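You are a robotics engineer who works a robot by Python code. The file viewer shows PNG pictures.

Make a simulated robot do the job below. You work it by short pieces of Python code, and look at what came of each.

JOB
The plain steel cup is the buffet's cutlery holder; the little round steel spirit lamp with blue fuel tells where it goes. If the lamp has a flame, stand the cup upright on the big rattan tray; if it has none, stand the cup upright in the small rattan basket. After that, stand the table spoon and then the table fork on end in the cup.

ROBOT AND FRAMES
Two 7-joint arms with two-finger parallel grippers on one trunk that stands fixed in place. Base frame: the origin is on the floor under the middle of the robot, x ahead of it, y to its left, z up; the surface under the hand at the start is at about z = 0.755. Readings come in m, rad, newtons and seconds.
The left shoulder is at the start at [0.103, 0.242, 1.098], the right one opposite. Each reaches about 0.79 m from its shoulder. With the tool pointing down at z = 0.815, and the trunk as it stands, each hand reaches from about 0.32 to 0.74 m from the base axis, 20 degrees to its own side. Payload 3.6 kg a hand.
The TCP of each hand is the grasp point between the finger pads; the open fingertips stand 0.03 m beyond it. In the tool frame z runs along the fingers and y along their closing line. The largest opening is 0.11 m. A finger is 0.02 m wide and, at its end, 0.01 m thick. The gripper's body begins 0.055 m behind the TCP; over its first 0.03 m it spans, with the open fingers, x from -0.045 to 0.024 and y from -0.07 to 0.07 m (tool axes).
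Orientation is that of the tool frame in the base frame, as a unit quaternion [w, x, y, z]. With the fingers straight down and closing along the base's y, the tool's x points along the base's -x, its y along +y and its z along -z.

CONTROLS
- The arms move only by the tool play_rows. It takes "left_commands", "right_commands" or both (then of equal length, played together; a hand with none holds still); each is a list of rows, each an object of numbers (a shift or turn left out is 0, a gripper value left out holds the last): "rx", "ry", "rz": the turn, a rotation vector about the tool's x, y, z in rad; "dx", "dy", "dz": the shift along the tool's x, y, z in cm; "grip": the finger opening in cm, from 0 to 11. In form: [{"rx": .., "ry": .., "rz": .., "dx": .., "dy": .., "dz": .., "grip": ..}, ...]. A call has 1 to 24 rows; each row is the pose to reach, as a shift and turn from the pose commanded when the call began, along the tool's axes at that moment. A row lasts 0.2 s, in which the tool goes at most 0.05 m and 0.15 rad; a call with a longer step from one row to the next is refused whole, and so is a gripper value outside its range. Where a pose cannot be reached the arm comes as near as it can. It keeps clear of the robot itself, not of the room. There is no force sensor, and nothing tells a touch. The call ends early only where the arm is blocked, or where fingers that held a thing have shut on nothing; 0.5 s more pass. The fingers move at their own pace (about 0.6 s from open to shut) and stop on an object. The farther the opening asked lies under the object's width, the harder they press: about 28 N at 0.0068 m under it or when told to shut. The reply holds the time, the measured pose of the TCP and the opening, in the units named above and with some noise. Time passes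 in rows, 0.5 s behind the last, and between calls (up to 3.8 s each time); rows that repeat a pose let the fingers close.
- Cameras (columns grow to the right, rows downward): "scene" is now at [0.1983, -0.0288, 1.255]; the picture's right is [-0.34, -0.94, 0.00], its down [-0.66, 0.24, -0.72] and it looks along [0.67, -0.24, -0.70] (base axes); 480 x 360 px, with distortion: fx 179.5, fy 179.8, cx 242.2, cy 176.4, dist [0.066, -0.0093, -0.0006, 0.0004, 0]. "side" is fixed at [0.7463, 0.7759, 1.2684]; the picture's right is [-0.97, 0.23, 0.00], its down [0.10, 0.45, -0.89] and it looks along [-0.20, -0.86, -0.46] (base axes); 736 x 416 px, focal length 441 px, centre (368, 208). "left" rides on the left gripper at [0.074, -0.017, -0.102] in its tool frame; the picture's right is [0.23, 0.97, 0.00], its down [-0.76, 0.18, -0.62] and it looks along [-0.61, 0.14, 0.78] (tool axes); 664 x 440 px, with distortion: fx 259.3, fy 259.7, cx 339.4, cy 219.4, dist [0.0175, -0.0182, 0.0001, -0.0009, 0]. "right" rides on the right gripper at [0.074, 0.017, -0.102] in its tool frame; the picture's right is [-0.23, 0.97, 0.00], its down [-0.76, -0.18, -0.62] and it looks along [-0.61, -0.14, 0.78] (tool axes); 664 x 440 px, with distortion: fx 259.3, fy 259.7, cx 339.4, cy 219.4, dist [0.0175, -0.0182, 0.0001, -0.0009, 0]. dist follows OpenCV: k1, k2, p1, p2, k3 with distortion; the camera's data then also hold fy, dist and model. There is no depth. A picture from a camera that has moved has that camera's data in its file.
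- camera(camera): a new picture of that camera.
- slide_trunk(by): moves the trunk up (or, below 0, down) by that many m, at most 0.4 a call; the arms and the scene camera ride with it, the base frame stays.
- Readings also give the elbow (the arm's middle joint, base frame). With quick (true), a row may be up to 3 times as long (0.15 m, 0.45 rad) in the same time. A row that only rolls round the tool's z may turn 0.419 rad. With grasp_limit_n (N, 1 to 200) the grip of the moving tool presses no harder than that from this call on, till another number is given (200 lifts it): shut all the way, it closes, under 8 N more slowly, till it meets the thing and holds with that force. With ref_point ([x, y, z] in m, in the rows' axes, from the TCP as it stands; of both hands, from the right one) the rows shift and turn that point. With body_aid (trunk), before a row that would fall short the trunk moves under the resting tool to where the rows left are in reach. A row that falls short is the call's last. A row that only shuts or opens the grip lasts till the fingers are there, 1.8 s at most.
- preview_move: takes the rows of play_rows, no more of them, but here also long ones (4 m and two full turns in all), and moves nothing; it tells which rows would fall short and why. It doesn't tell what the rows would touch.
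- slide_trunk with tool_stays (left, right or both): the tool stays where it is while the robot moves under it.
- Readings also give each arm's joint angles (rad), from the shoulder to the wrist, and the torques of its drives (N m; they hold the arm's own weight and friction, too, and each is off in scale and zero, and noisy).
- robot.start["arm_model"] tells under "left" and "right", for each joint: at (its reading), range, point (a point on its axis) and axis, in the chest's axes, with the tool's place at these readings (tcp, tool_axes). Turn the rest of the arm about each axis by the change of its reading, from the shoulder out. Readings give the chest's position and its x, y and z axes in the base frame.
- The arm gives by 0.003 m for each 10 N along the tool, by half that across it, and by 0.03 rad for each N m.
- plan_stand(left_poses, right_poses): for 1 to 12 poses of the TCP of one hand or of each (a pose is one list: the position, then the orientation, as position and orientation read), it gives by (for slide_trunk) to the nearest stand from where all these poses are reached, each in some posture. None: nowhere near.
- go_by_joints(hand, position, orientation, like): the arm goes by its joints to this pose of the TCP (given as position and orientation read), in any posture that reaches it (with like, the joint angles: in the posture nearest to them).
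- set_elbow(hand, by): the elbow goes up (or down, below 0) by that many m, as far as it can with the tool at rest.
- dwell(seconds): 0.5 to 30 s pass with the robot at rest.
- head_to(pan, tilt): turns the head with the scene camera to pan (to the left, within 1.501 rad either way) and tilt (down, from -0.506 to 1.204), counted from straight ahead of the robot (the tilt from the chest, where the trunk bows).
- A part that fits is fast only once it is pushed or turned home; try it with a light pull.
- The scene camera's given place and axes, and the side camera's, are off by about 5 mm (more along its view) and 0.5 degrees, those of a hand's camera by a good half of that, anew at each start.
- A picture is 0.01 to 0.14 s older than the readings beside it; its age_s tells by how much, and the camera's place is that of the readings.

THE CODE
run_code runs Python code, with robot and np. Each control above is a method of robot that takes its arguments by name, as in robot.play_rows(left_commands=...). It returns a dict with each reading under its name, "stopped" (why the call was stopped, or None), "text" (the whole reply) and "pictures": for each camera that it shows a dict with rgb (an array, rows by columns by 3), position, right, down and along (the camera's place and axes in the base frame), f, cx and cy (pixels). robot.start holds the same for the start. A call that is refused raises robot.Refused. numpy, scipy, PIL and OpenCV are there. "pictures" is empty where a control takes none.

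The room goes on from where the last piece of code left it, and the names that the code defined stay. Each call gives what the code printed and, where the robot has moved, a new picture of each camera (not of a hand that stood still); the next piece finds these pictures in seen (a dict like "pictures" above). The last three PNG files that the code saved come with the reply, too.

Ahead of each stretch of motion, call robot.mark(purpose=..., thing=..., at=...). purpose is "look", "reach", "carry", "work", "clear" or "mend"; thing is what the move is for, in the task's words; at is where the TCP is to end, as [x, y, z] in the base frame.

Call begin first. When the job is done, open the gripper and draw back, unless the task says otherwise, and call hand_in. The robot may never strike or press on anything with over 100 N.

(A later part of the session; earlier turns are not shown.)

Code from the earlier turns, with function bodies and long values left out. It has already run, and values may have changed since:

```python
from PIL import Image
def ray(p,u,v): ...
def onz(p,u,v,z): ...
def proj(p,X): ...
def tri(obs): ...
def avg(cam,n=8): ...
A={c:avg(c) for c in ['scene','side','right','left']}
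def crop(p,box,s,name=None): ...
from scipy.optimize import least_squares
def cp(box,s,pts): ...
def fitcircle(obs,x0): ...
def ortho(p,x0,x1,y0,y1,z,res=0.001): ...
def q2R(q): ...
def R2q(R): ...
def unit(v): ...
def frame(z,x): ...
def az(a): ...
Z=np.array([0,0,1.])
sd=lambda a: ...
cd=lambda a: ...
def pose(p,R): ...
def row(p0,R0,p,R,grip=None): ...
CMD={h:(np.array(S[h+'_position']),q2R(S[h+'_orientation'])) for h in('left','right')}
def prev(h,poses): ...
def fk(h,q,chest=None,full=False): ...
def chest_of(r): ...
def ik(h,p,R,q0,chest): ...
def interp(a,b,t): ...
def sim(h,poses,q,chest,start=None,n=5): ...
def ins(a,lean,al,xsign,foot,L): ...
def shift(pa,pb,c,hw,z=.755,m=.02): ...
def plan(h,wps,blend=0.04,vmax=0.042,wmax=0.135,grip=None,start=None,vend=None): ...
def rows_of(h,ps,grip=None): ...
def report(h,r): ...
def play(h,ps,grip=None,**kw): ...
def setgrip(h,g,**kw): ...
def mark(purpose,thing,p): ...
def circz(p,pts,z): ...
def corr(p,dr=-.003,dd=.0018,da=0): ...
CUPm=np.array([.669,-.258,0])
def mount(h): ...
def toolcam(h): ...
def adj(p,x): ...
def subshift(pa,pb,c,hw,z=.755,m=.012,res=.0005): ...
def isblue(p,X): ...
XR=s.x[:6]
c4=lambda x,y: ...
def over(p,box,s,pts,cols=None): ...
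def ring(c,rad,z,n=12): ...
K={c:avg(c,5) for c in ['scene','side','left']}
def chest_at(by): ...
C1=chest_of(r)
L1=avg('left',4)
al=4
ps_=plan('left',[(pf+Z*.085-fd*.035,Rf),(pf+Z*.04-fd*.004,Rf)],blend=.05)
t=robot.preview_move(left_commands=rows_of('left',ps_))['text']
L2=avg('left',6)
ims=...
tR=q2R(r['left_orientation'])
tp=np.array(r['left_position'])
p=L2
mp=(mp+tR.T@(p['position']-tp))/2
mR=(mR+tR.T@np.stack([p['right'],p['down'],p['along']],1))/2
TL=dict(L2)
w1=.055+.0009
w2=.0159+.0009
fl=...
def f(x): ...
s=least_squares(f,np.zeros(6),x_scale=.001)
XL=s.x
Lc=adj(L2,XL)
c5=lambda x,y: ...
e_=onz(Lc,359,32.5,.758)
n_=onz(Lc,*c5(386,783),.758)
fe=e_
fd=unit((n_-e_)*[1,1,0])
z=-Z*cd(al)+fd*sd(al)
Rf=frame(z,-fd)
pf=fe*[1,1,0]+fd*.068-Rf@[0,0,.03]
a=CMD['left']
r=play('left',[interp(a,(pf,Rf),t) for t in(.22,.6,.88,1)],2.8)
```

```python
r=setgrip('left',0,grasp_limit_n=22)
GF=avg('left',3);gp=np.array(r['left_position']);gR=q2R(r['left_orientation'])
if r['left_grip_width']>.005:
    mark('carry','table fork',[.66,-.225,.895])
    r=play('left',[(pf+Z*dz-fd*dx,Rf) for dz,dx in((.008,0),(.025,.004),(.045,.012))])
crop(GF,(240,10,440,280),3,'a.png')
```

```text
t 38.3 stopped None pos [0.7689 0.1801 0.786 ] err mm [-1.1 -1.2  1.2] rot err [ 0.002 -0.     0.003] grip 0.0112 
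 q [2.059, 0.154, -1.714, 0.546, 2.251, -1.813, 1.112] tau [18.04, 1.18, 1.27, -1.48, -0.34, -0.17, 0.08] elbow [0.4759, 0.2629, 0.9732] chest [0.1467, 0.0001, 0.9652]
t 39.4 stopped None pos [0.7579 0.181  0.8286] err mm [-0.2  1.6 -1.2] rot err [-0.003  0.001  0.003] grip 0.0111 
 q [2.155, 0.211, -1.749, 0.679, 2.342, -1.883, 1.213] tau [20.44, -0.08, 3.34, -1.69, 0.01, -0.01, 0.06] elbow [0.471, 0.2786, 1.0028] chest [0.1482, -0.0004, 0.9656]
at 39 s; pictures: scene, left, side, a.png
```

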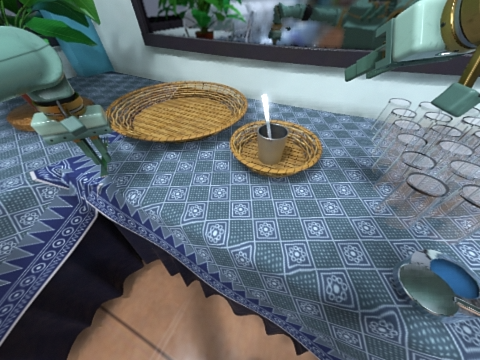

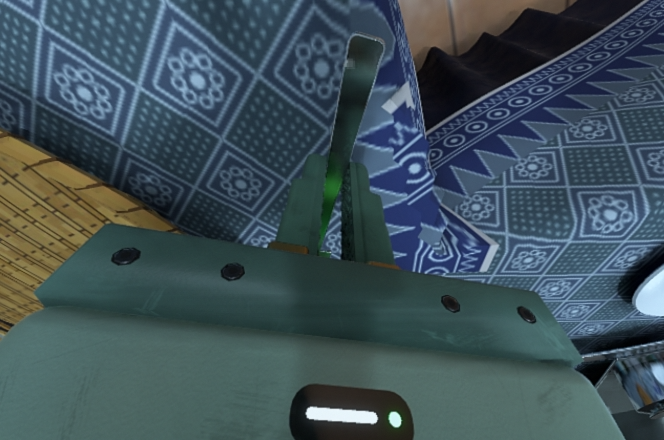

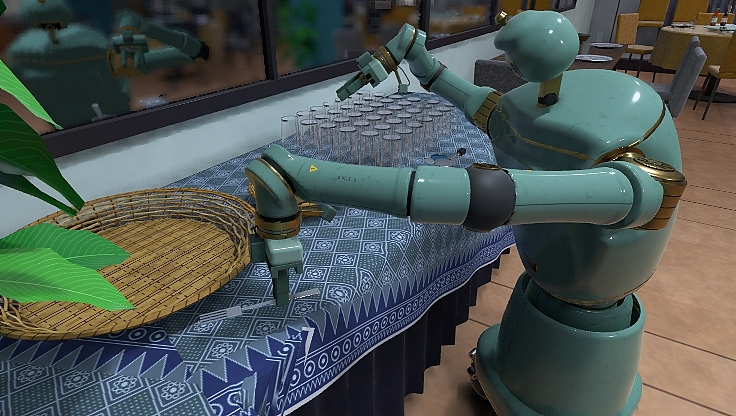

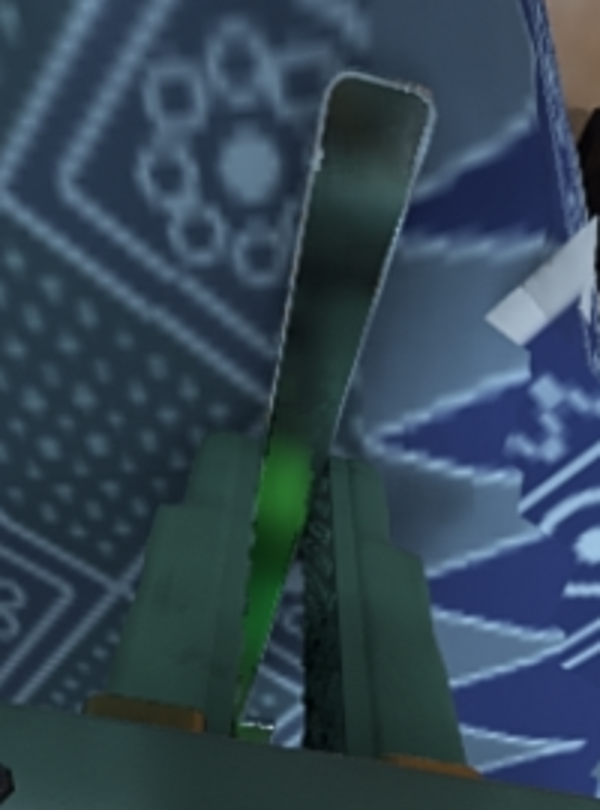

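```python
Gc=adj(GF,XL)
e2=onz(Gc,*cp((240,10),3,[(383,80)])[0],.7585);n2=onz(Gc,318.3,250,.7585)
d2=unit(n2-e2);tipw=e2+d2*.1925;tipw[2]=.7575
TIPF=gR.T@(tipw-gp);ENDF=gR.T@(e2-Z*.001-gp);print(TIPF.round(4),ENDF.round(4))
Ksc=avg('scene',5);crop(Ksc,(225,80,325,185),9,'a.png')
psi=-88;pit=-3
Rj=frame(az(psi)*cd(pit)-Z*sd(pit),Z)
print('fork axis',unit(Rj@(ENDF-TIPF)).round(3))
tip_pre=CUPm+[.006,.024,.878];tip_fin=CUPm+[.006,.0235,.768]
pre=(tip_pre-Rj@TIPF,Rj);a=CMD['left']
ps_=plan('left',[([.70,.13,.95],interp(a,pre,.25)[1]),([.675,-.10,1.005],interp(a,pre,.85)[1]),pre],blend=.08,vmax=.04,wmax=.135)
q=np.array(r['left_joint angles'])
for p,R in ps_:
    q,e=ik('left',p,R,q,C1)
    print(p.round(3),'tip',(p+R@TIPF).round(3),q.round(2),round(e,2))
print(robot.preview_move(left_commands=rows_of('left',ps_+[(tip_fin-Rj@TIPF,Rj)]))['text'])
```

```text
[-0.1241  0.0052  0.0373] [0.0678 0.0001 0.0238]
fork axis [0.022 0.123 0.992]
[0.753 0.175 0.839] tip [0.876 0.202 0.807] [ 2.16  0.19 -1.73  0.63  2.39 -1.93  1.24] 0.0
[0.742 0.166 0.863] tip [0.862 0.196 0.822] [ 2.19  0.18 -1.71  0.6   2.52 -2.02  1.33] 0.0
[0.728 0.154 0.893] tip [0.842 0.188 0.841] [ 2.23  0.18 -1.68  0.57  2.69 -2.14  1.47] 0.0
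[0.716 0.139 0.918] tip [0.823 0.175 0.855] [ 2.25  0.16 -1.66  0.52  2.85 -2.24  1.6 ] 0.0
[0.707 0.121 0.936] tip [0.807 0.158 0.862] [ 2.23  0.13 -1.46  0.45  2.86 -2.38  1.79] 0.01
[0.7   0.101 0.95 ] tip [0.792 0.138 0.866] [ 2.2   0.09 -1.28  0.39  2.86 -2.46  1.95] 0.01
[0.695 0.079 0.96 ] tip [0.778 0.114 0.867] [ 2.19  0.06 -1.16  0.36  2.86 -2.46  2.06] 0.0
[0.692 0.056 0.968] tip [0.766 0.088 0.866] [ 2.16  0.05 -1.1   0.39  2.86 -2.39  2.13] 0.0
[0.689 0.032 0.973] tip [0.754 0.059 0.864] [ 2.13  0.06 -1.08  0.45  2.86 -2.26  2.18] 0.0
[0.687 0.008 0.979] tip [0.741 0.029 0.863] [ 2.09  0.08 -1.06  0.54  2.84 -2.1   2.21] 0.0
[ 0.684 -0.016  0.985] tip [ 0.729 -0.002  0.864] [ 2.04  0.09 -1.04  0.64  2.8  -1.93  2.24] 0.0
[ 0.682 -0.04   0.99 ] tip [ 0.717 -0.034  0.866] [ 2.    0.1  -1.02  0.73  2.76 -1.75  2.26] 0.0
[ 0.679 -0.065  0.995] tip [ 0.705 -0.068  0.868] [ 1.95  0.1  -1.01  0.82  2.71 -1.57  2.28] 0.0
[ 0.678 -0.092  1.   ] tip [ 0.695 -0.104  0.872] [ 1.91  0.09 -1.    0.89  2.66 -1.38  2.29] 0.0
[ 0.677 -0.121  1.002] tip [ 0.686 -0.144  0.875] [ 1.86  0.06 -0.99  0.94  2.6  -1.19  2.29] 0.0
[ 0.677 -0.155  1.002] tip [ 0.679 -0.189  0.877] [ 1.82 -0.   -0.99  0.95  2.54 -1.    2.27] 0.0
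[ 0.678 -0.18   1.001] tip [ 0.676 -0.221  0.878] [ 1.8  -0.06 -0.98  0.93  2.51 -0.89  2.25] 0.0
[ 0.679 -0.19   1.   ] tip [ 0.675 -0.234  0.878] [ 1.79 -0.09 -0.98  0.92  2.5  -0.85  2.24] 0.0
every row is in reach
at 39 s; pictures: scene, side, a.png
```

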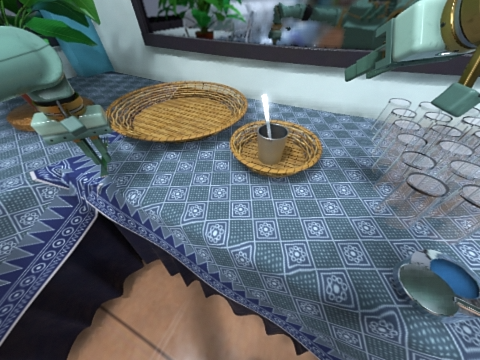

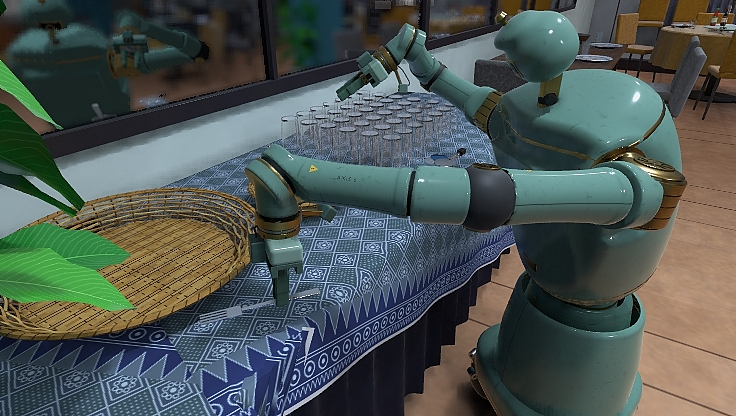

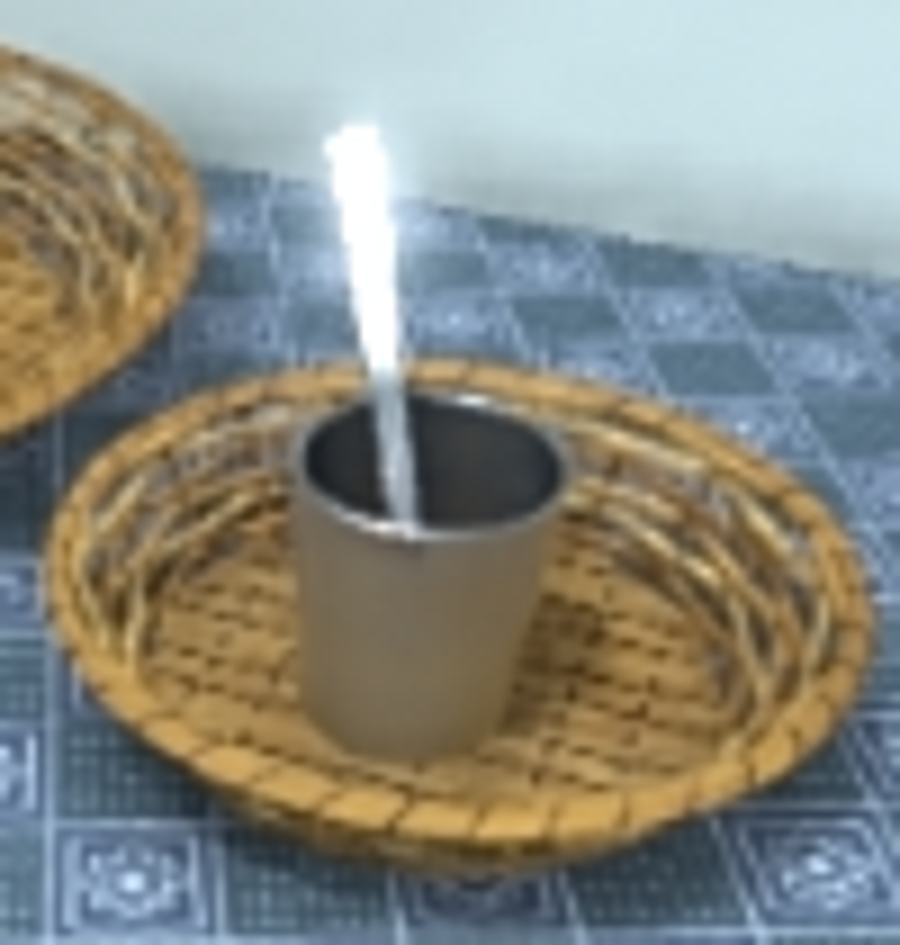

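```python
ps_=plan('left',[([.665,.10,.945],interp(a,pre,.33)[1]),([.66,-.11,1.005],interp(a,pre,.88)[1]),pre],blend=.08,vmax=.04,wmax=.135)
q=np.array(r['left_joint angles']);Q=[]
for p,R in ps_:
    q,e=ik('left',p,R,q,C1);Q.append(q)
print(len(ps_),np.min(Q,0).round(2),np.max(Q,0).round(2))
t=robot.preview_move(left_commands=rows_of('left',ps_+[(tip_fin-Rj@TIPF,Rj)]))['text'];print(t)
if t.startswith('every'):
    mark('carry','table fork',tip_fin-Rj@TIPF)
    r=play('left',ps_)
    N={c:avg(c,5) for c in ['scene','side','left','right']}
    pm=np.array(r['left_position']);Rm=q2R(r['left_orientation'])
    pts=[pm+Rm@(TIPF+[0,.0125,0]),pm+Rm@(TIPF-[0,.0125,0]),pm+Rm@[0,0,.03],pm+Rm@ENDF]+ring(CUPm,.042,.8505)
    over(N['scene'],(215,20,335,185),7,pts).save('a.png');over(adj(N['right'],XR),(340,0,620,280),4,pts).save('b.png');over(N['side'],(250,60,370,210),7,pts).save('c.png')
```

```text
18 [ 1.82 -0.07 -1.74  0.65  2.39 -2.19  1.24] [ 2.25  0.28 -1.06  1.05  2.86 -0.81  2.27]
every row is in reach
t 43.4 stopped None pos [ 0.6771 -0.1907  0.9985] err mm [-1.5 -0.6 -1.5] rot err [-0.003 -0.006  0.001] grip 0.0111 
 q [1.7, -0.154, -0.759, 0.932, 2.234, -0.967, 2.37] tau [18.53, -1.46, 2.89, 4.57, 0.5, 0.75, 0.11] elbow [0.4602, 0.1745, 0.8878] chest [0.1484, -0.0004, 0.9652]
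at 43 s; pictures: scene, left, side, a.png, b.png, c.png
```

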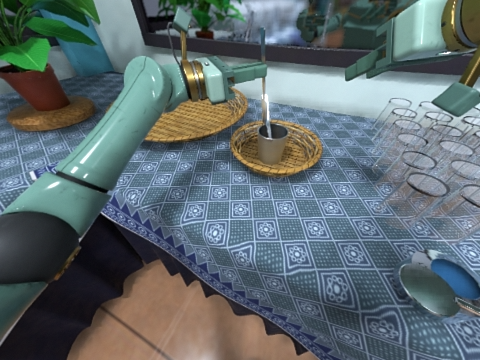

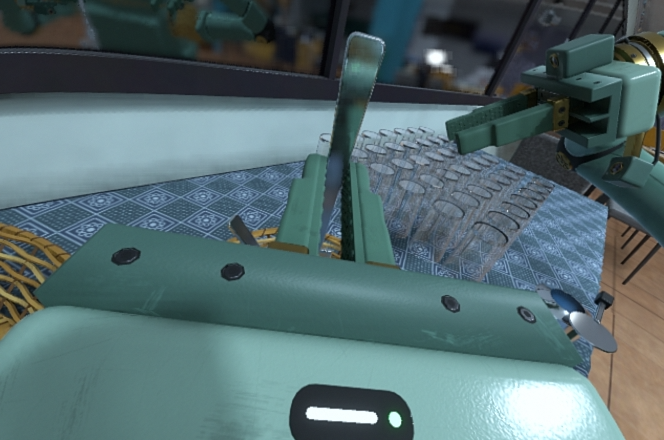

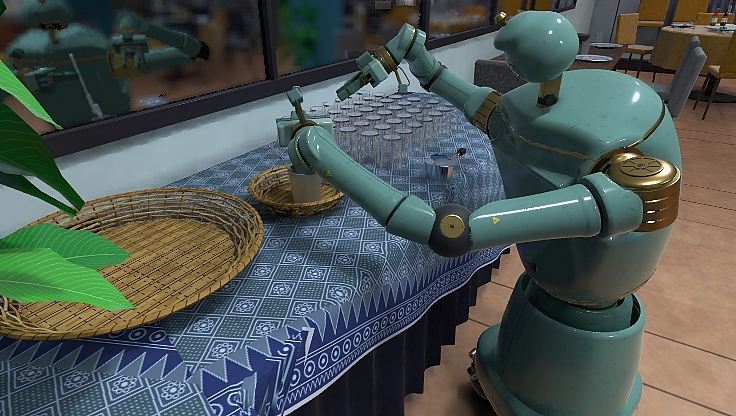

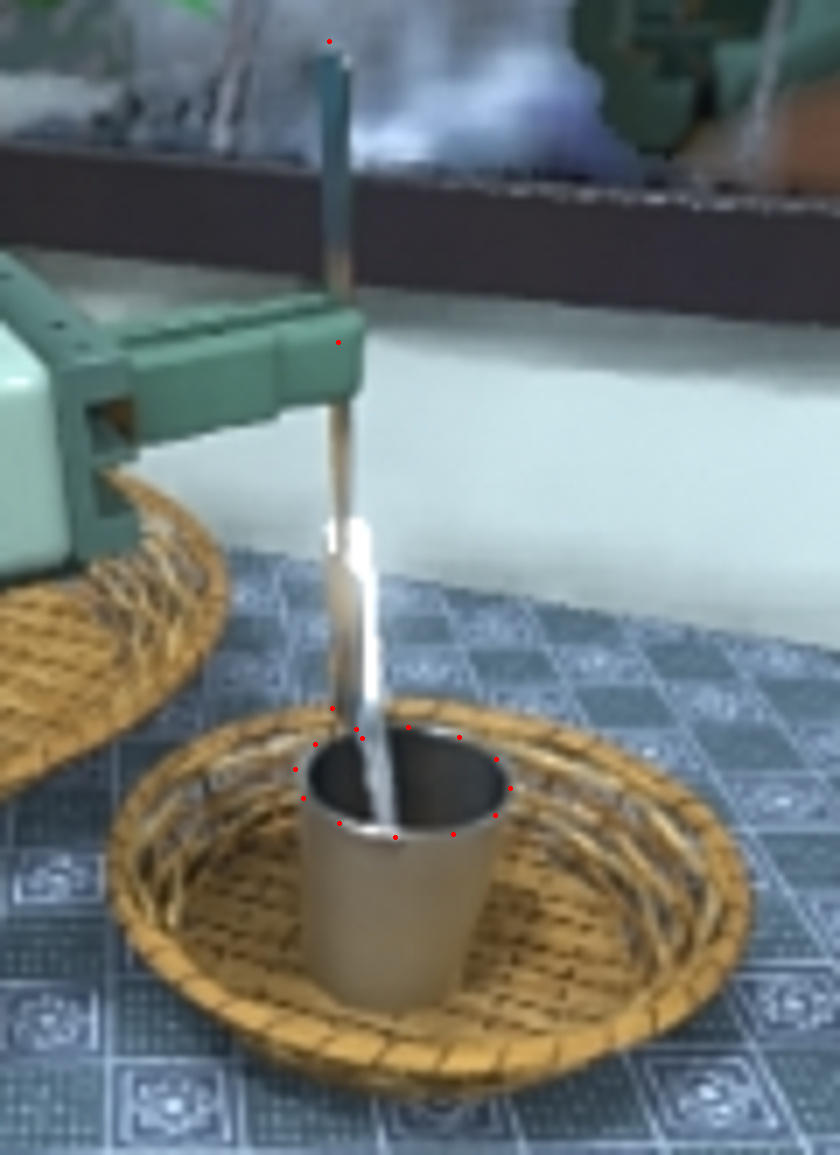

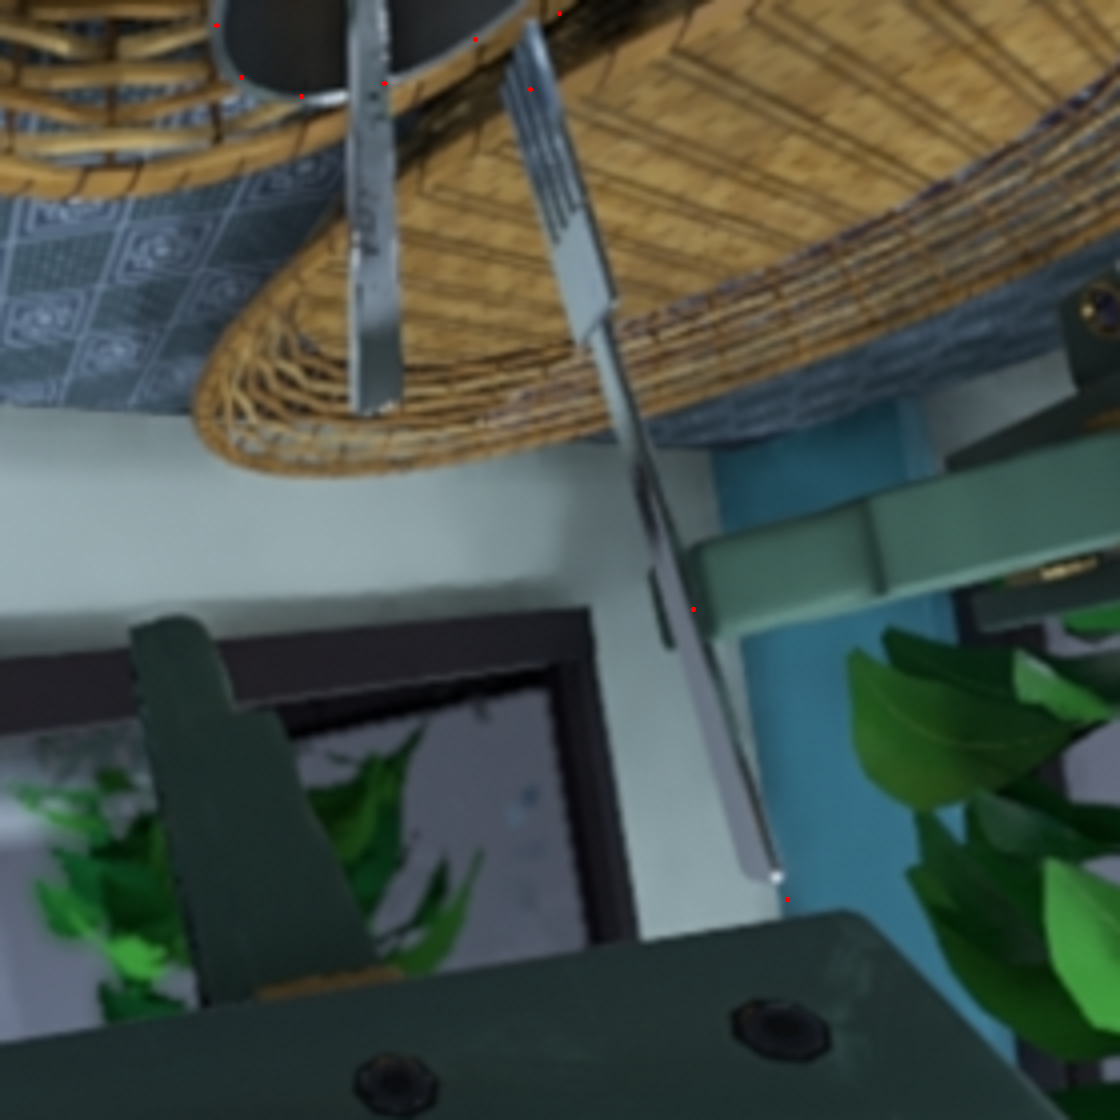

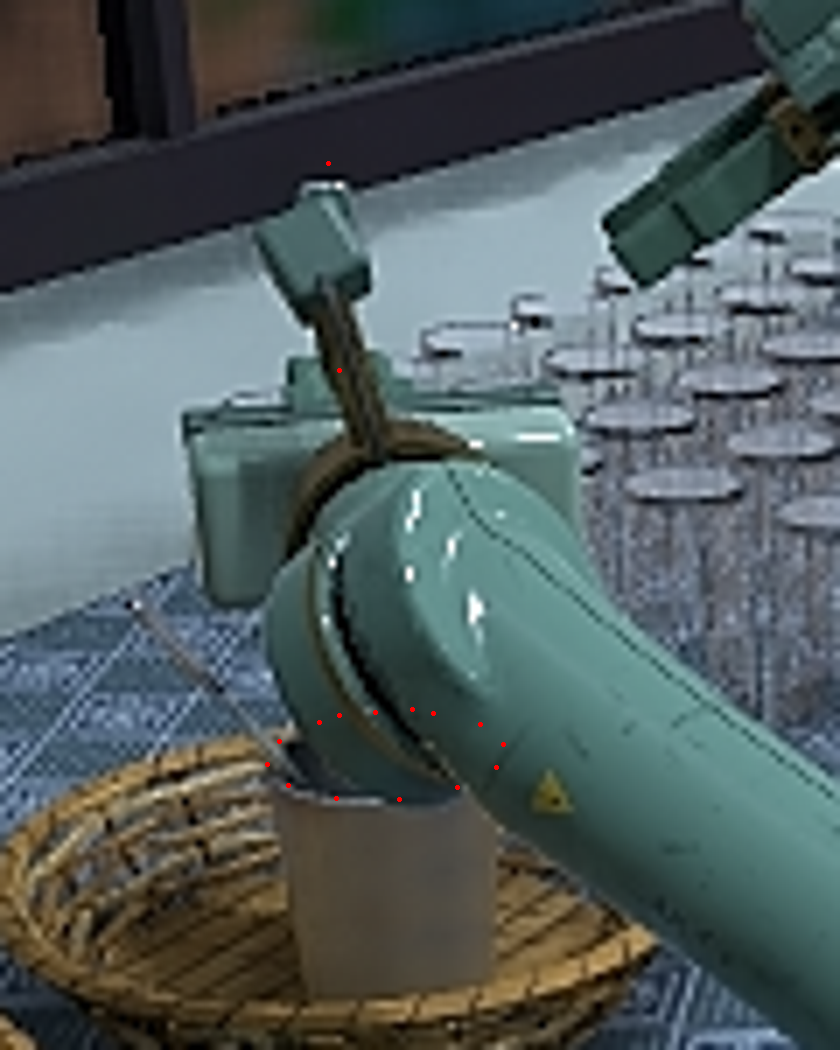

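```python
Nr=adj(N['right'],XR)
cs_=lambda x,y:cp((215,20),7,[(x,y)])[0];cr_=lambda x,y:cp((340,0),4,[(x,y)])[0];cd_=lambda x,y:cp((250,60),7,[(x,y)])[0]
X,e=tri([(N['scene'],*cs_(334,52)),(Nr,*cr_(760,876)),(N['side'],*cd_(324,179))]);print('end',X,e,'model',pm+Rm@ENDF)
X,e=tri([(N['scene'],*cs_(346,725)),(Nr,*cr_(516,55))]);print('tip',X,e,'model',pm+Rm@TIPF)
def onx(p,u,v,x):
    o,d=ray(p,u,v);return o+d*(x-o[0])/d[0]
for x in(.672,.675,.678):print(onx(Nr,*cr_(516,55),x)-CUPm,onx(Nr,*cr_(760,876),x+.004)-CUPm,onx(N['scene'],*cs_(346,725),x)-CUPm)
X,e=tri([(Ksc,*cp((225,80),9,[(355,130)])[0]),(Nr,*cr_(377,410)),(N['side'],*cd_(135,600))]);print('spoon end',X-CUPm,e)
print('spoon at rim',onz(Nr,*cr_(369,75),.851)-CUPm,onz(Ksc,*cp((225,80),9,[(388,405)])[0],.851)-CUPm,onz(K['side'],*cp((250,105),8,[(327,505)])[0],.851)-CUPm)
print('spoon low',onz(K['scene'],*cp((220,100),9,[(326,560)])[0],.82)-CUPm)
```

```text
end [ 0.67963064 -0.21438616  1.06284419] [0.0021, 0.0014, 0.0011] model [ 0.67753141 -0.21135773  1.06733903]
tip [ 0.68007324 -0.23708624  0.87132856] [0.0001, 0.0001] model [ 0.67347019 -0.23379439  0.87619418]
[0.003      0.01824302 0.87565244] [0.007      0.04143374 1.0609849 ] [0.003      0.02512985 0.87625325]
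[0.006      0.01924518 0.87399112] [0.01       0.04268561 1.06146647] [0.006      0.02357356 0.87447871]
[0.009      0.02024734 0.87232981] [0.013      0.04393748 1.06194805] [0.009      0.02201728 0.87270416]
spoon end [ 0.08244338 -0.00694804  0.91615686] [0.0022, 0.0016, 0.0038]
spoon at rim [ 0.03603433 -0.00441751  0.851     ] [ 0.03521668 -0.00400079  0.851     ] [ 0.03508666 -0.00411448  0.851     ]
spoon low [0.00566404 0.00112605 0.82      ]
at 43 s; pictures: none, as the robot has not moved
```

```python
t0=np.array([.0098,.021,.872]);a=CMD['left']
tips=[(.009,.0225,.863),(.008,.025,.843),(.0075,.026,.820),(.007,.0257,.800),(.0065,.0248,.784),(.006,.0238,.773),(.006,.0235,.768)]
ps_=[(a[0]+np.array(t)-t0,Rj) for t in tips]
mark('carry','table fork',ps_[-1][0])
r=play('left',ps_)
O={c:avg(c,4) for c in ['scene','right','left']}
over(O['scene'],(215,60,335,185),7,ring(CUPm,.042,.8505)).save('a.png');over(adj(O['right'],XR),(340,0,620,200),4,ring(CUPm,.042,.8505)).save('b.png')
```

```text
t 45.3 stopped None pos [ 0.6745 -0.1879  0.8924] err mm [-0.3 -0.3 -3.6] rot err [-0.003 -0.006  0.001] grip 0.0108 
 q [1.485, -0.152, -0.738, 0.944, 2.227, -0.988, 2.176] tau [18.12, -2.93, 2.54, 5.33, 0.62, 0.67, 0.07] elbow [0.443, 0.1752, 0.8261] chest [0.1483, -0.0004, 0.9651]
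at 45 s; pictures: scene, left, side, a.png, b.png
```

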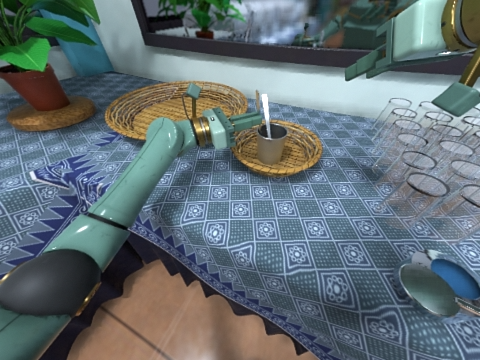

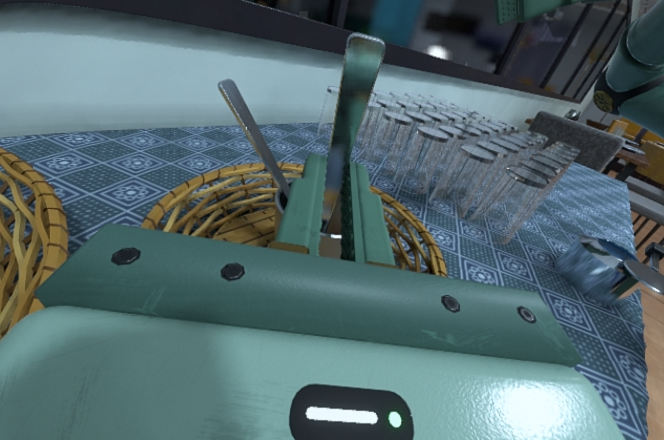

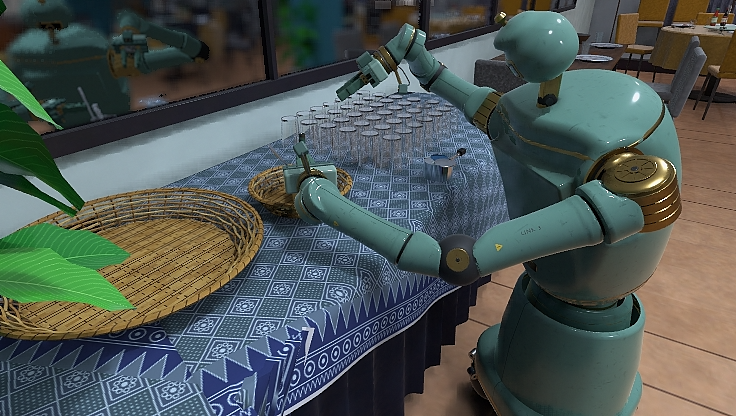

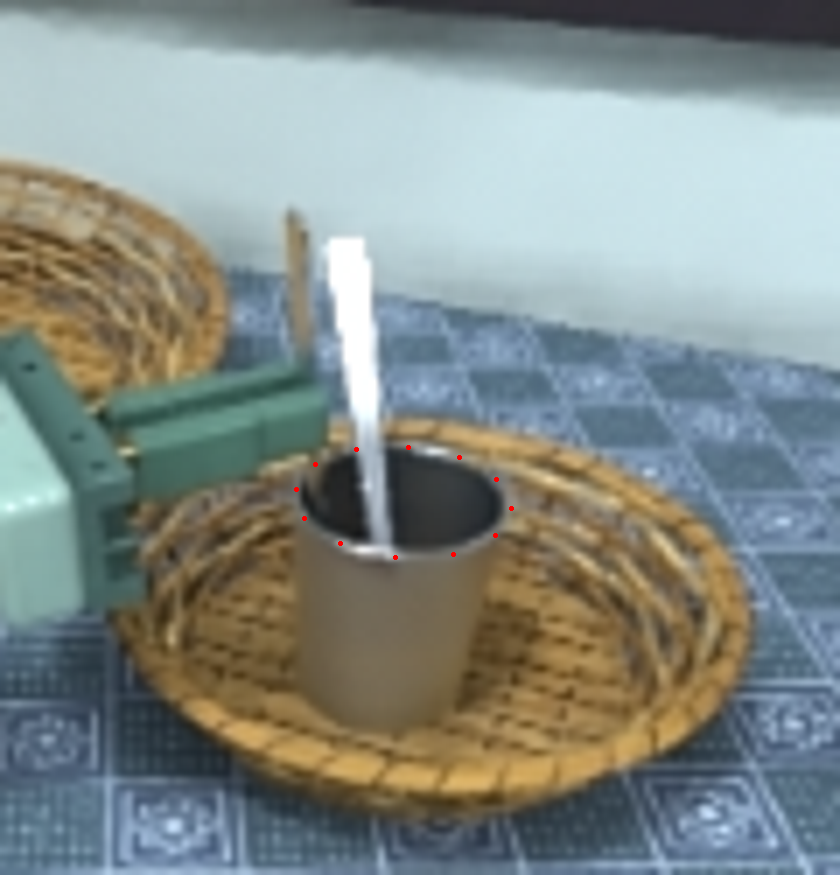

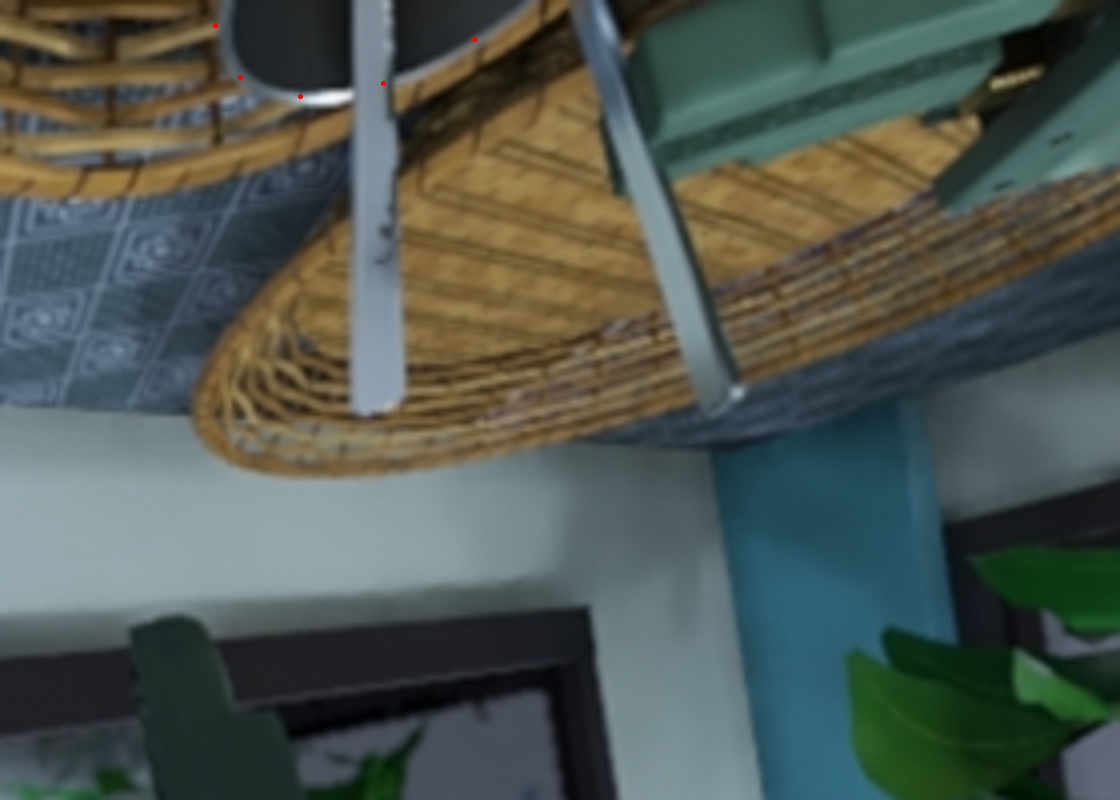

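```python
a=CMD['left'];end=np.array([.655,-.05,.99])
mark('clear','table fork',end)
r=setgrip('left',3.0)
ps_=plan('left',[(a[0]-Rj[:,2]*.06+Z*.022,Rj),(end,Rj)],blend=.04,vmax=.035)
t=robot.preview_move(left_commands=rows_of('left',ps_))['text'];print(t)
if t.startswith('every'): r=play('left',ps_,(3,8,.45))
T={c:avg(c,5) for c in ['scene','side','right','left']}
over(T['scene'],(215,60,335,185),7,ring(CUPm,.042,.8505)).save('a.png');crop(T['side'],(230,90,380,230),7,'b.png');crop(T['right'],(300,0,664,200),3,'c.png')
```

```text
t 45.8 stopped None pos [ 0.6742 -0.1878  0.8925] err mm [-0.6 -0.2 -3.5] rot err [-0.004 -0.007  0.   ] grip 0.03 
 q [1.485, -0.15, -0.74, 0.948, 2.227, -0.988, 2.178] tau [17.74, -3.31, 2.77, 4.95, 0.61, 0.53, 0.04] elbow [0.443, 0.1752, 0.8261] chest [0.1483, -0.0004, 0.9651]
every row is in reach
t 47.7 stopped None pos [ 0.6538 -0.0496  0.9877] err mm [-1.2  0.4 -2.3] rot err [ 0.004 -0.007 -0.004] grip 0.0803 
 q [1.536, 0.25, -0.716, 1.419, 2.295, -1.031, 2.567] tau [17.25, -0.86, 4.07, 3.4, 0.4, 0.83, 0.07] elbow [0.4498, 0.2988, 0.8411] chest [0.1484, -0.0004, 0.9651]
at 48 s; pictures: scene, left, side, a.png, b.png, c.png
```

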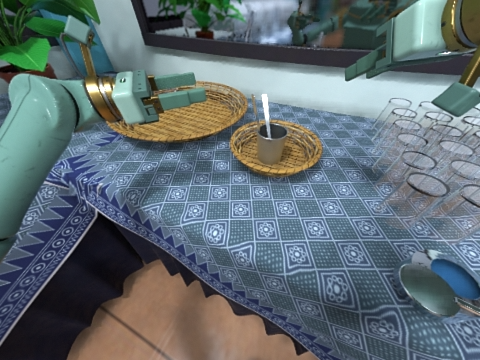

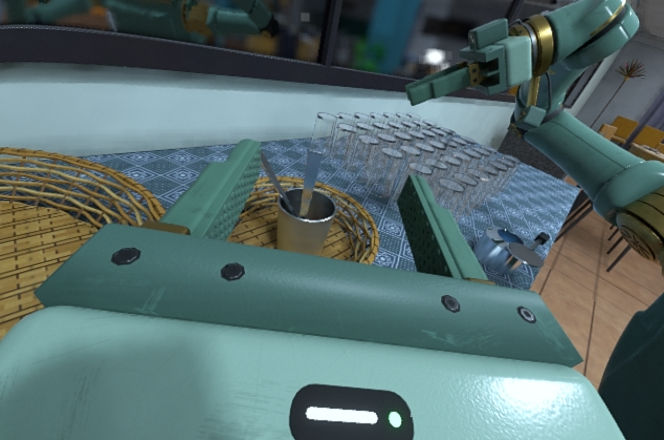

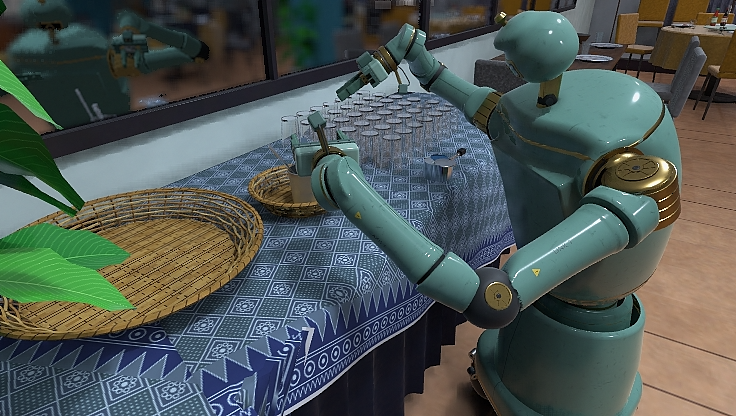

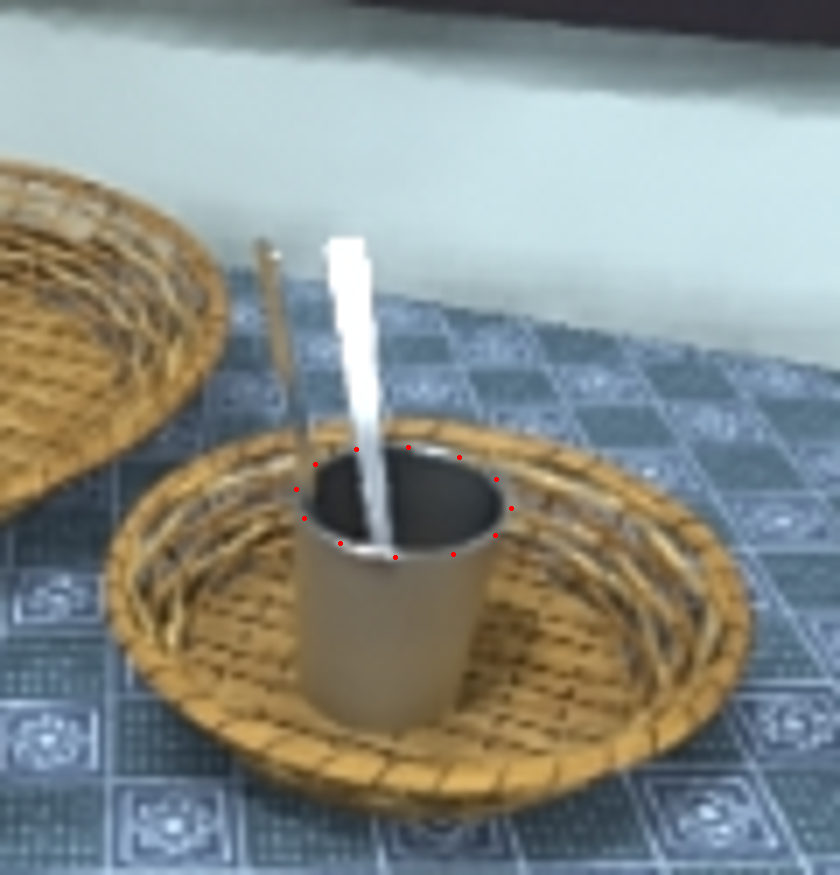

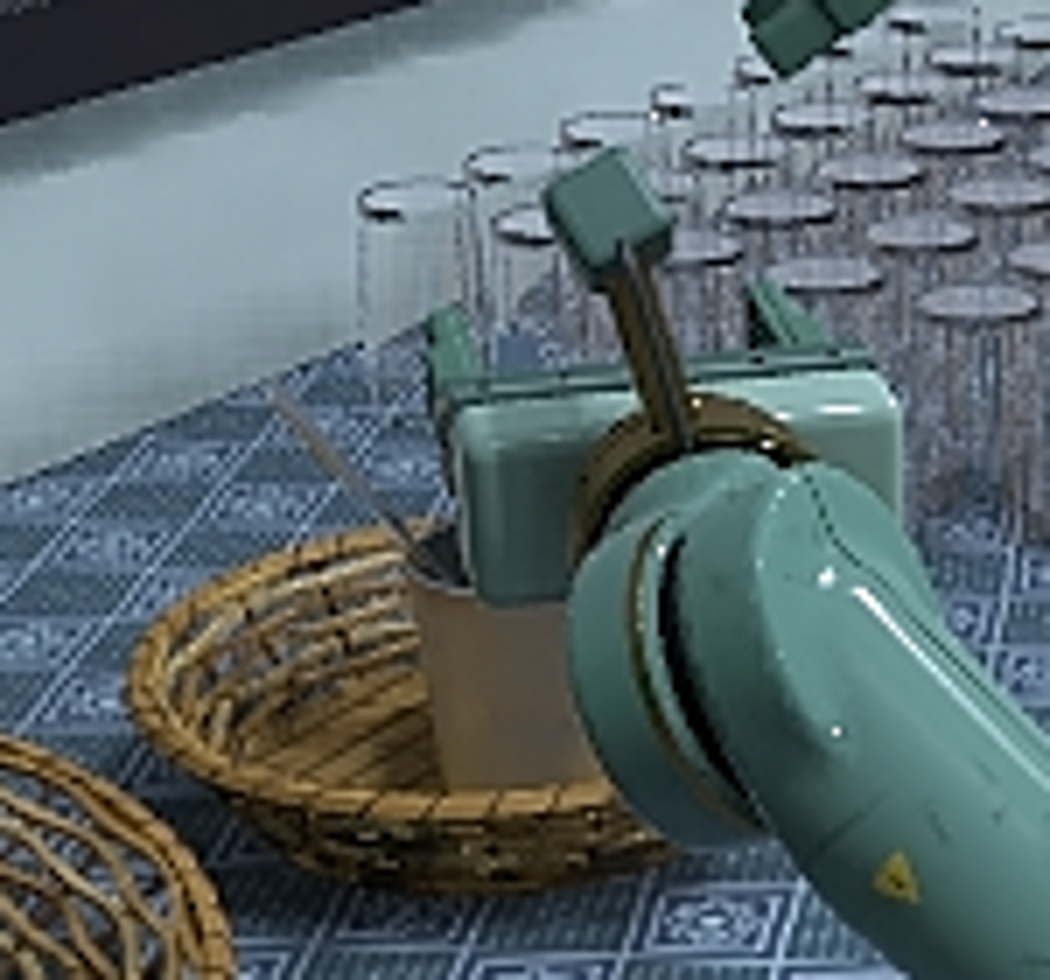

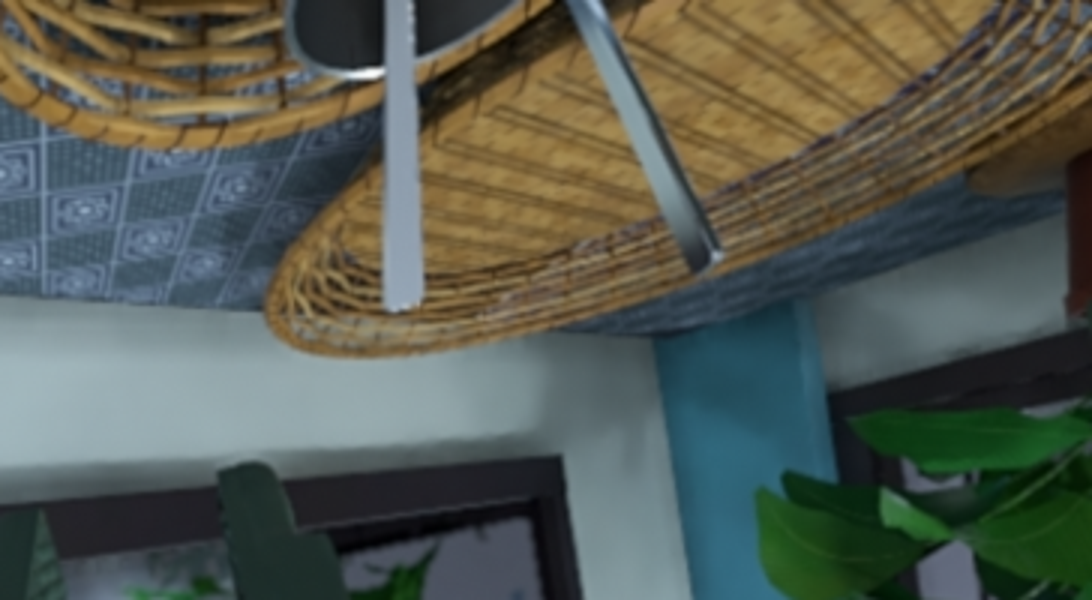

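```python
U={c:avg(c,5) for c in ['scene','side','right','left']}
X,e=tri([(U['scene'],*cp((215,60),7,[(266,243)])[0]),(adj(U['right'],XR),*cp((300,0),3,[(708,265)])[0]),(adj(U['left'],XL),315.5,151.5)])
print('fork end',X-CUPm,e,'lean',np.degrees(np.arctan2(np.linalg.norm((X-CUPm)[:2])-.04,X[2]-.851)))
print('change',np.abs(U['right']['rgb'][:120,380:560].astype(int)-T['right']['rgb'][:120,380:560]).max())
crop(U['left'],(230,90,570,290),4,'a.png')
```

```text
fork end [6.03822837e-04 6.01204440e-02 9.53024045e-01] [0.0021, 0.0019, 0.0015] lean 11.157934924779955
change 4
at 48 s; pictures: a.png
```

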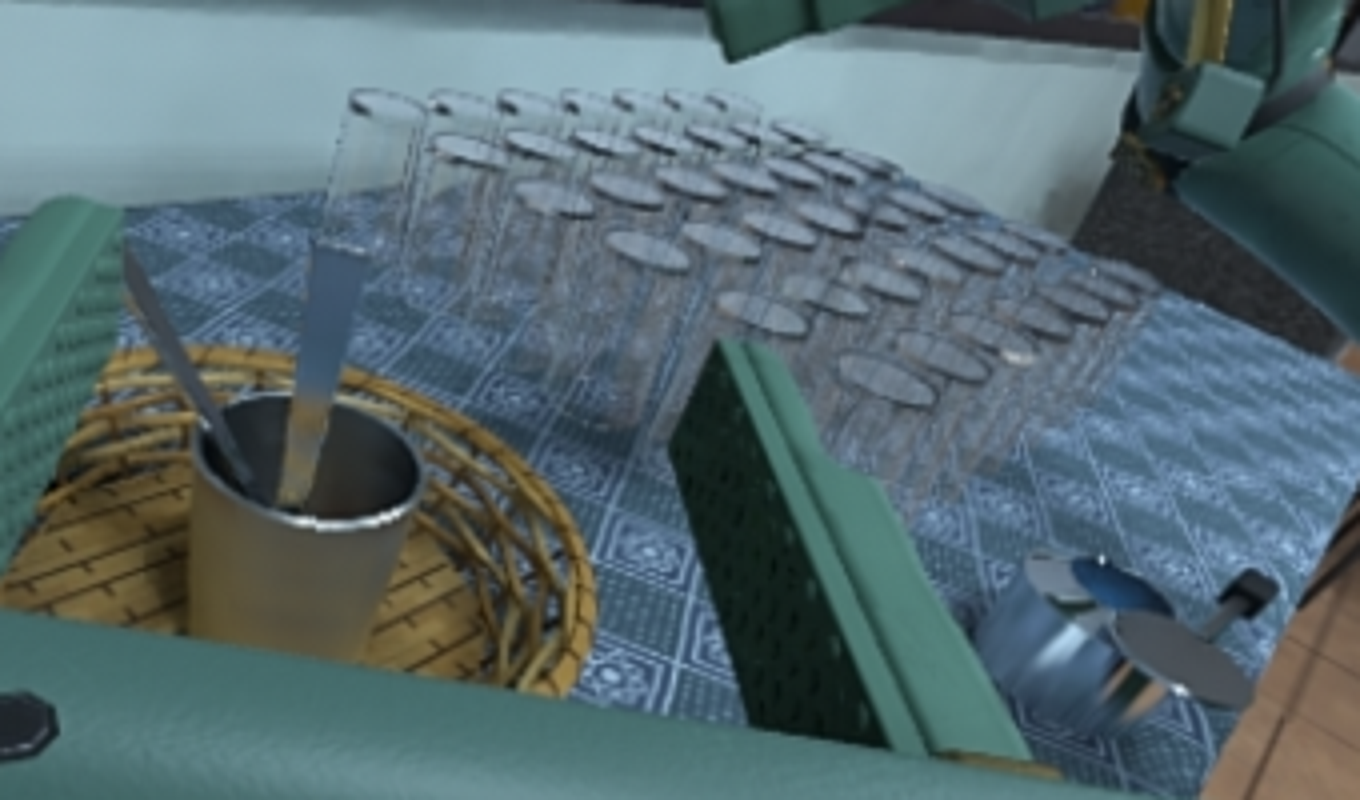

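Request:
hand_in()

```text
Handed in.
```

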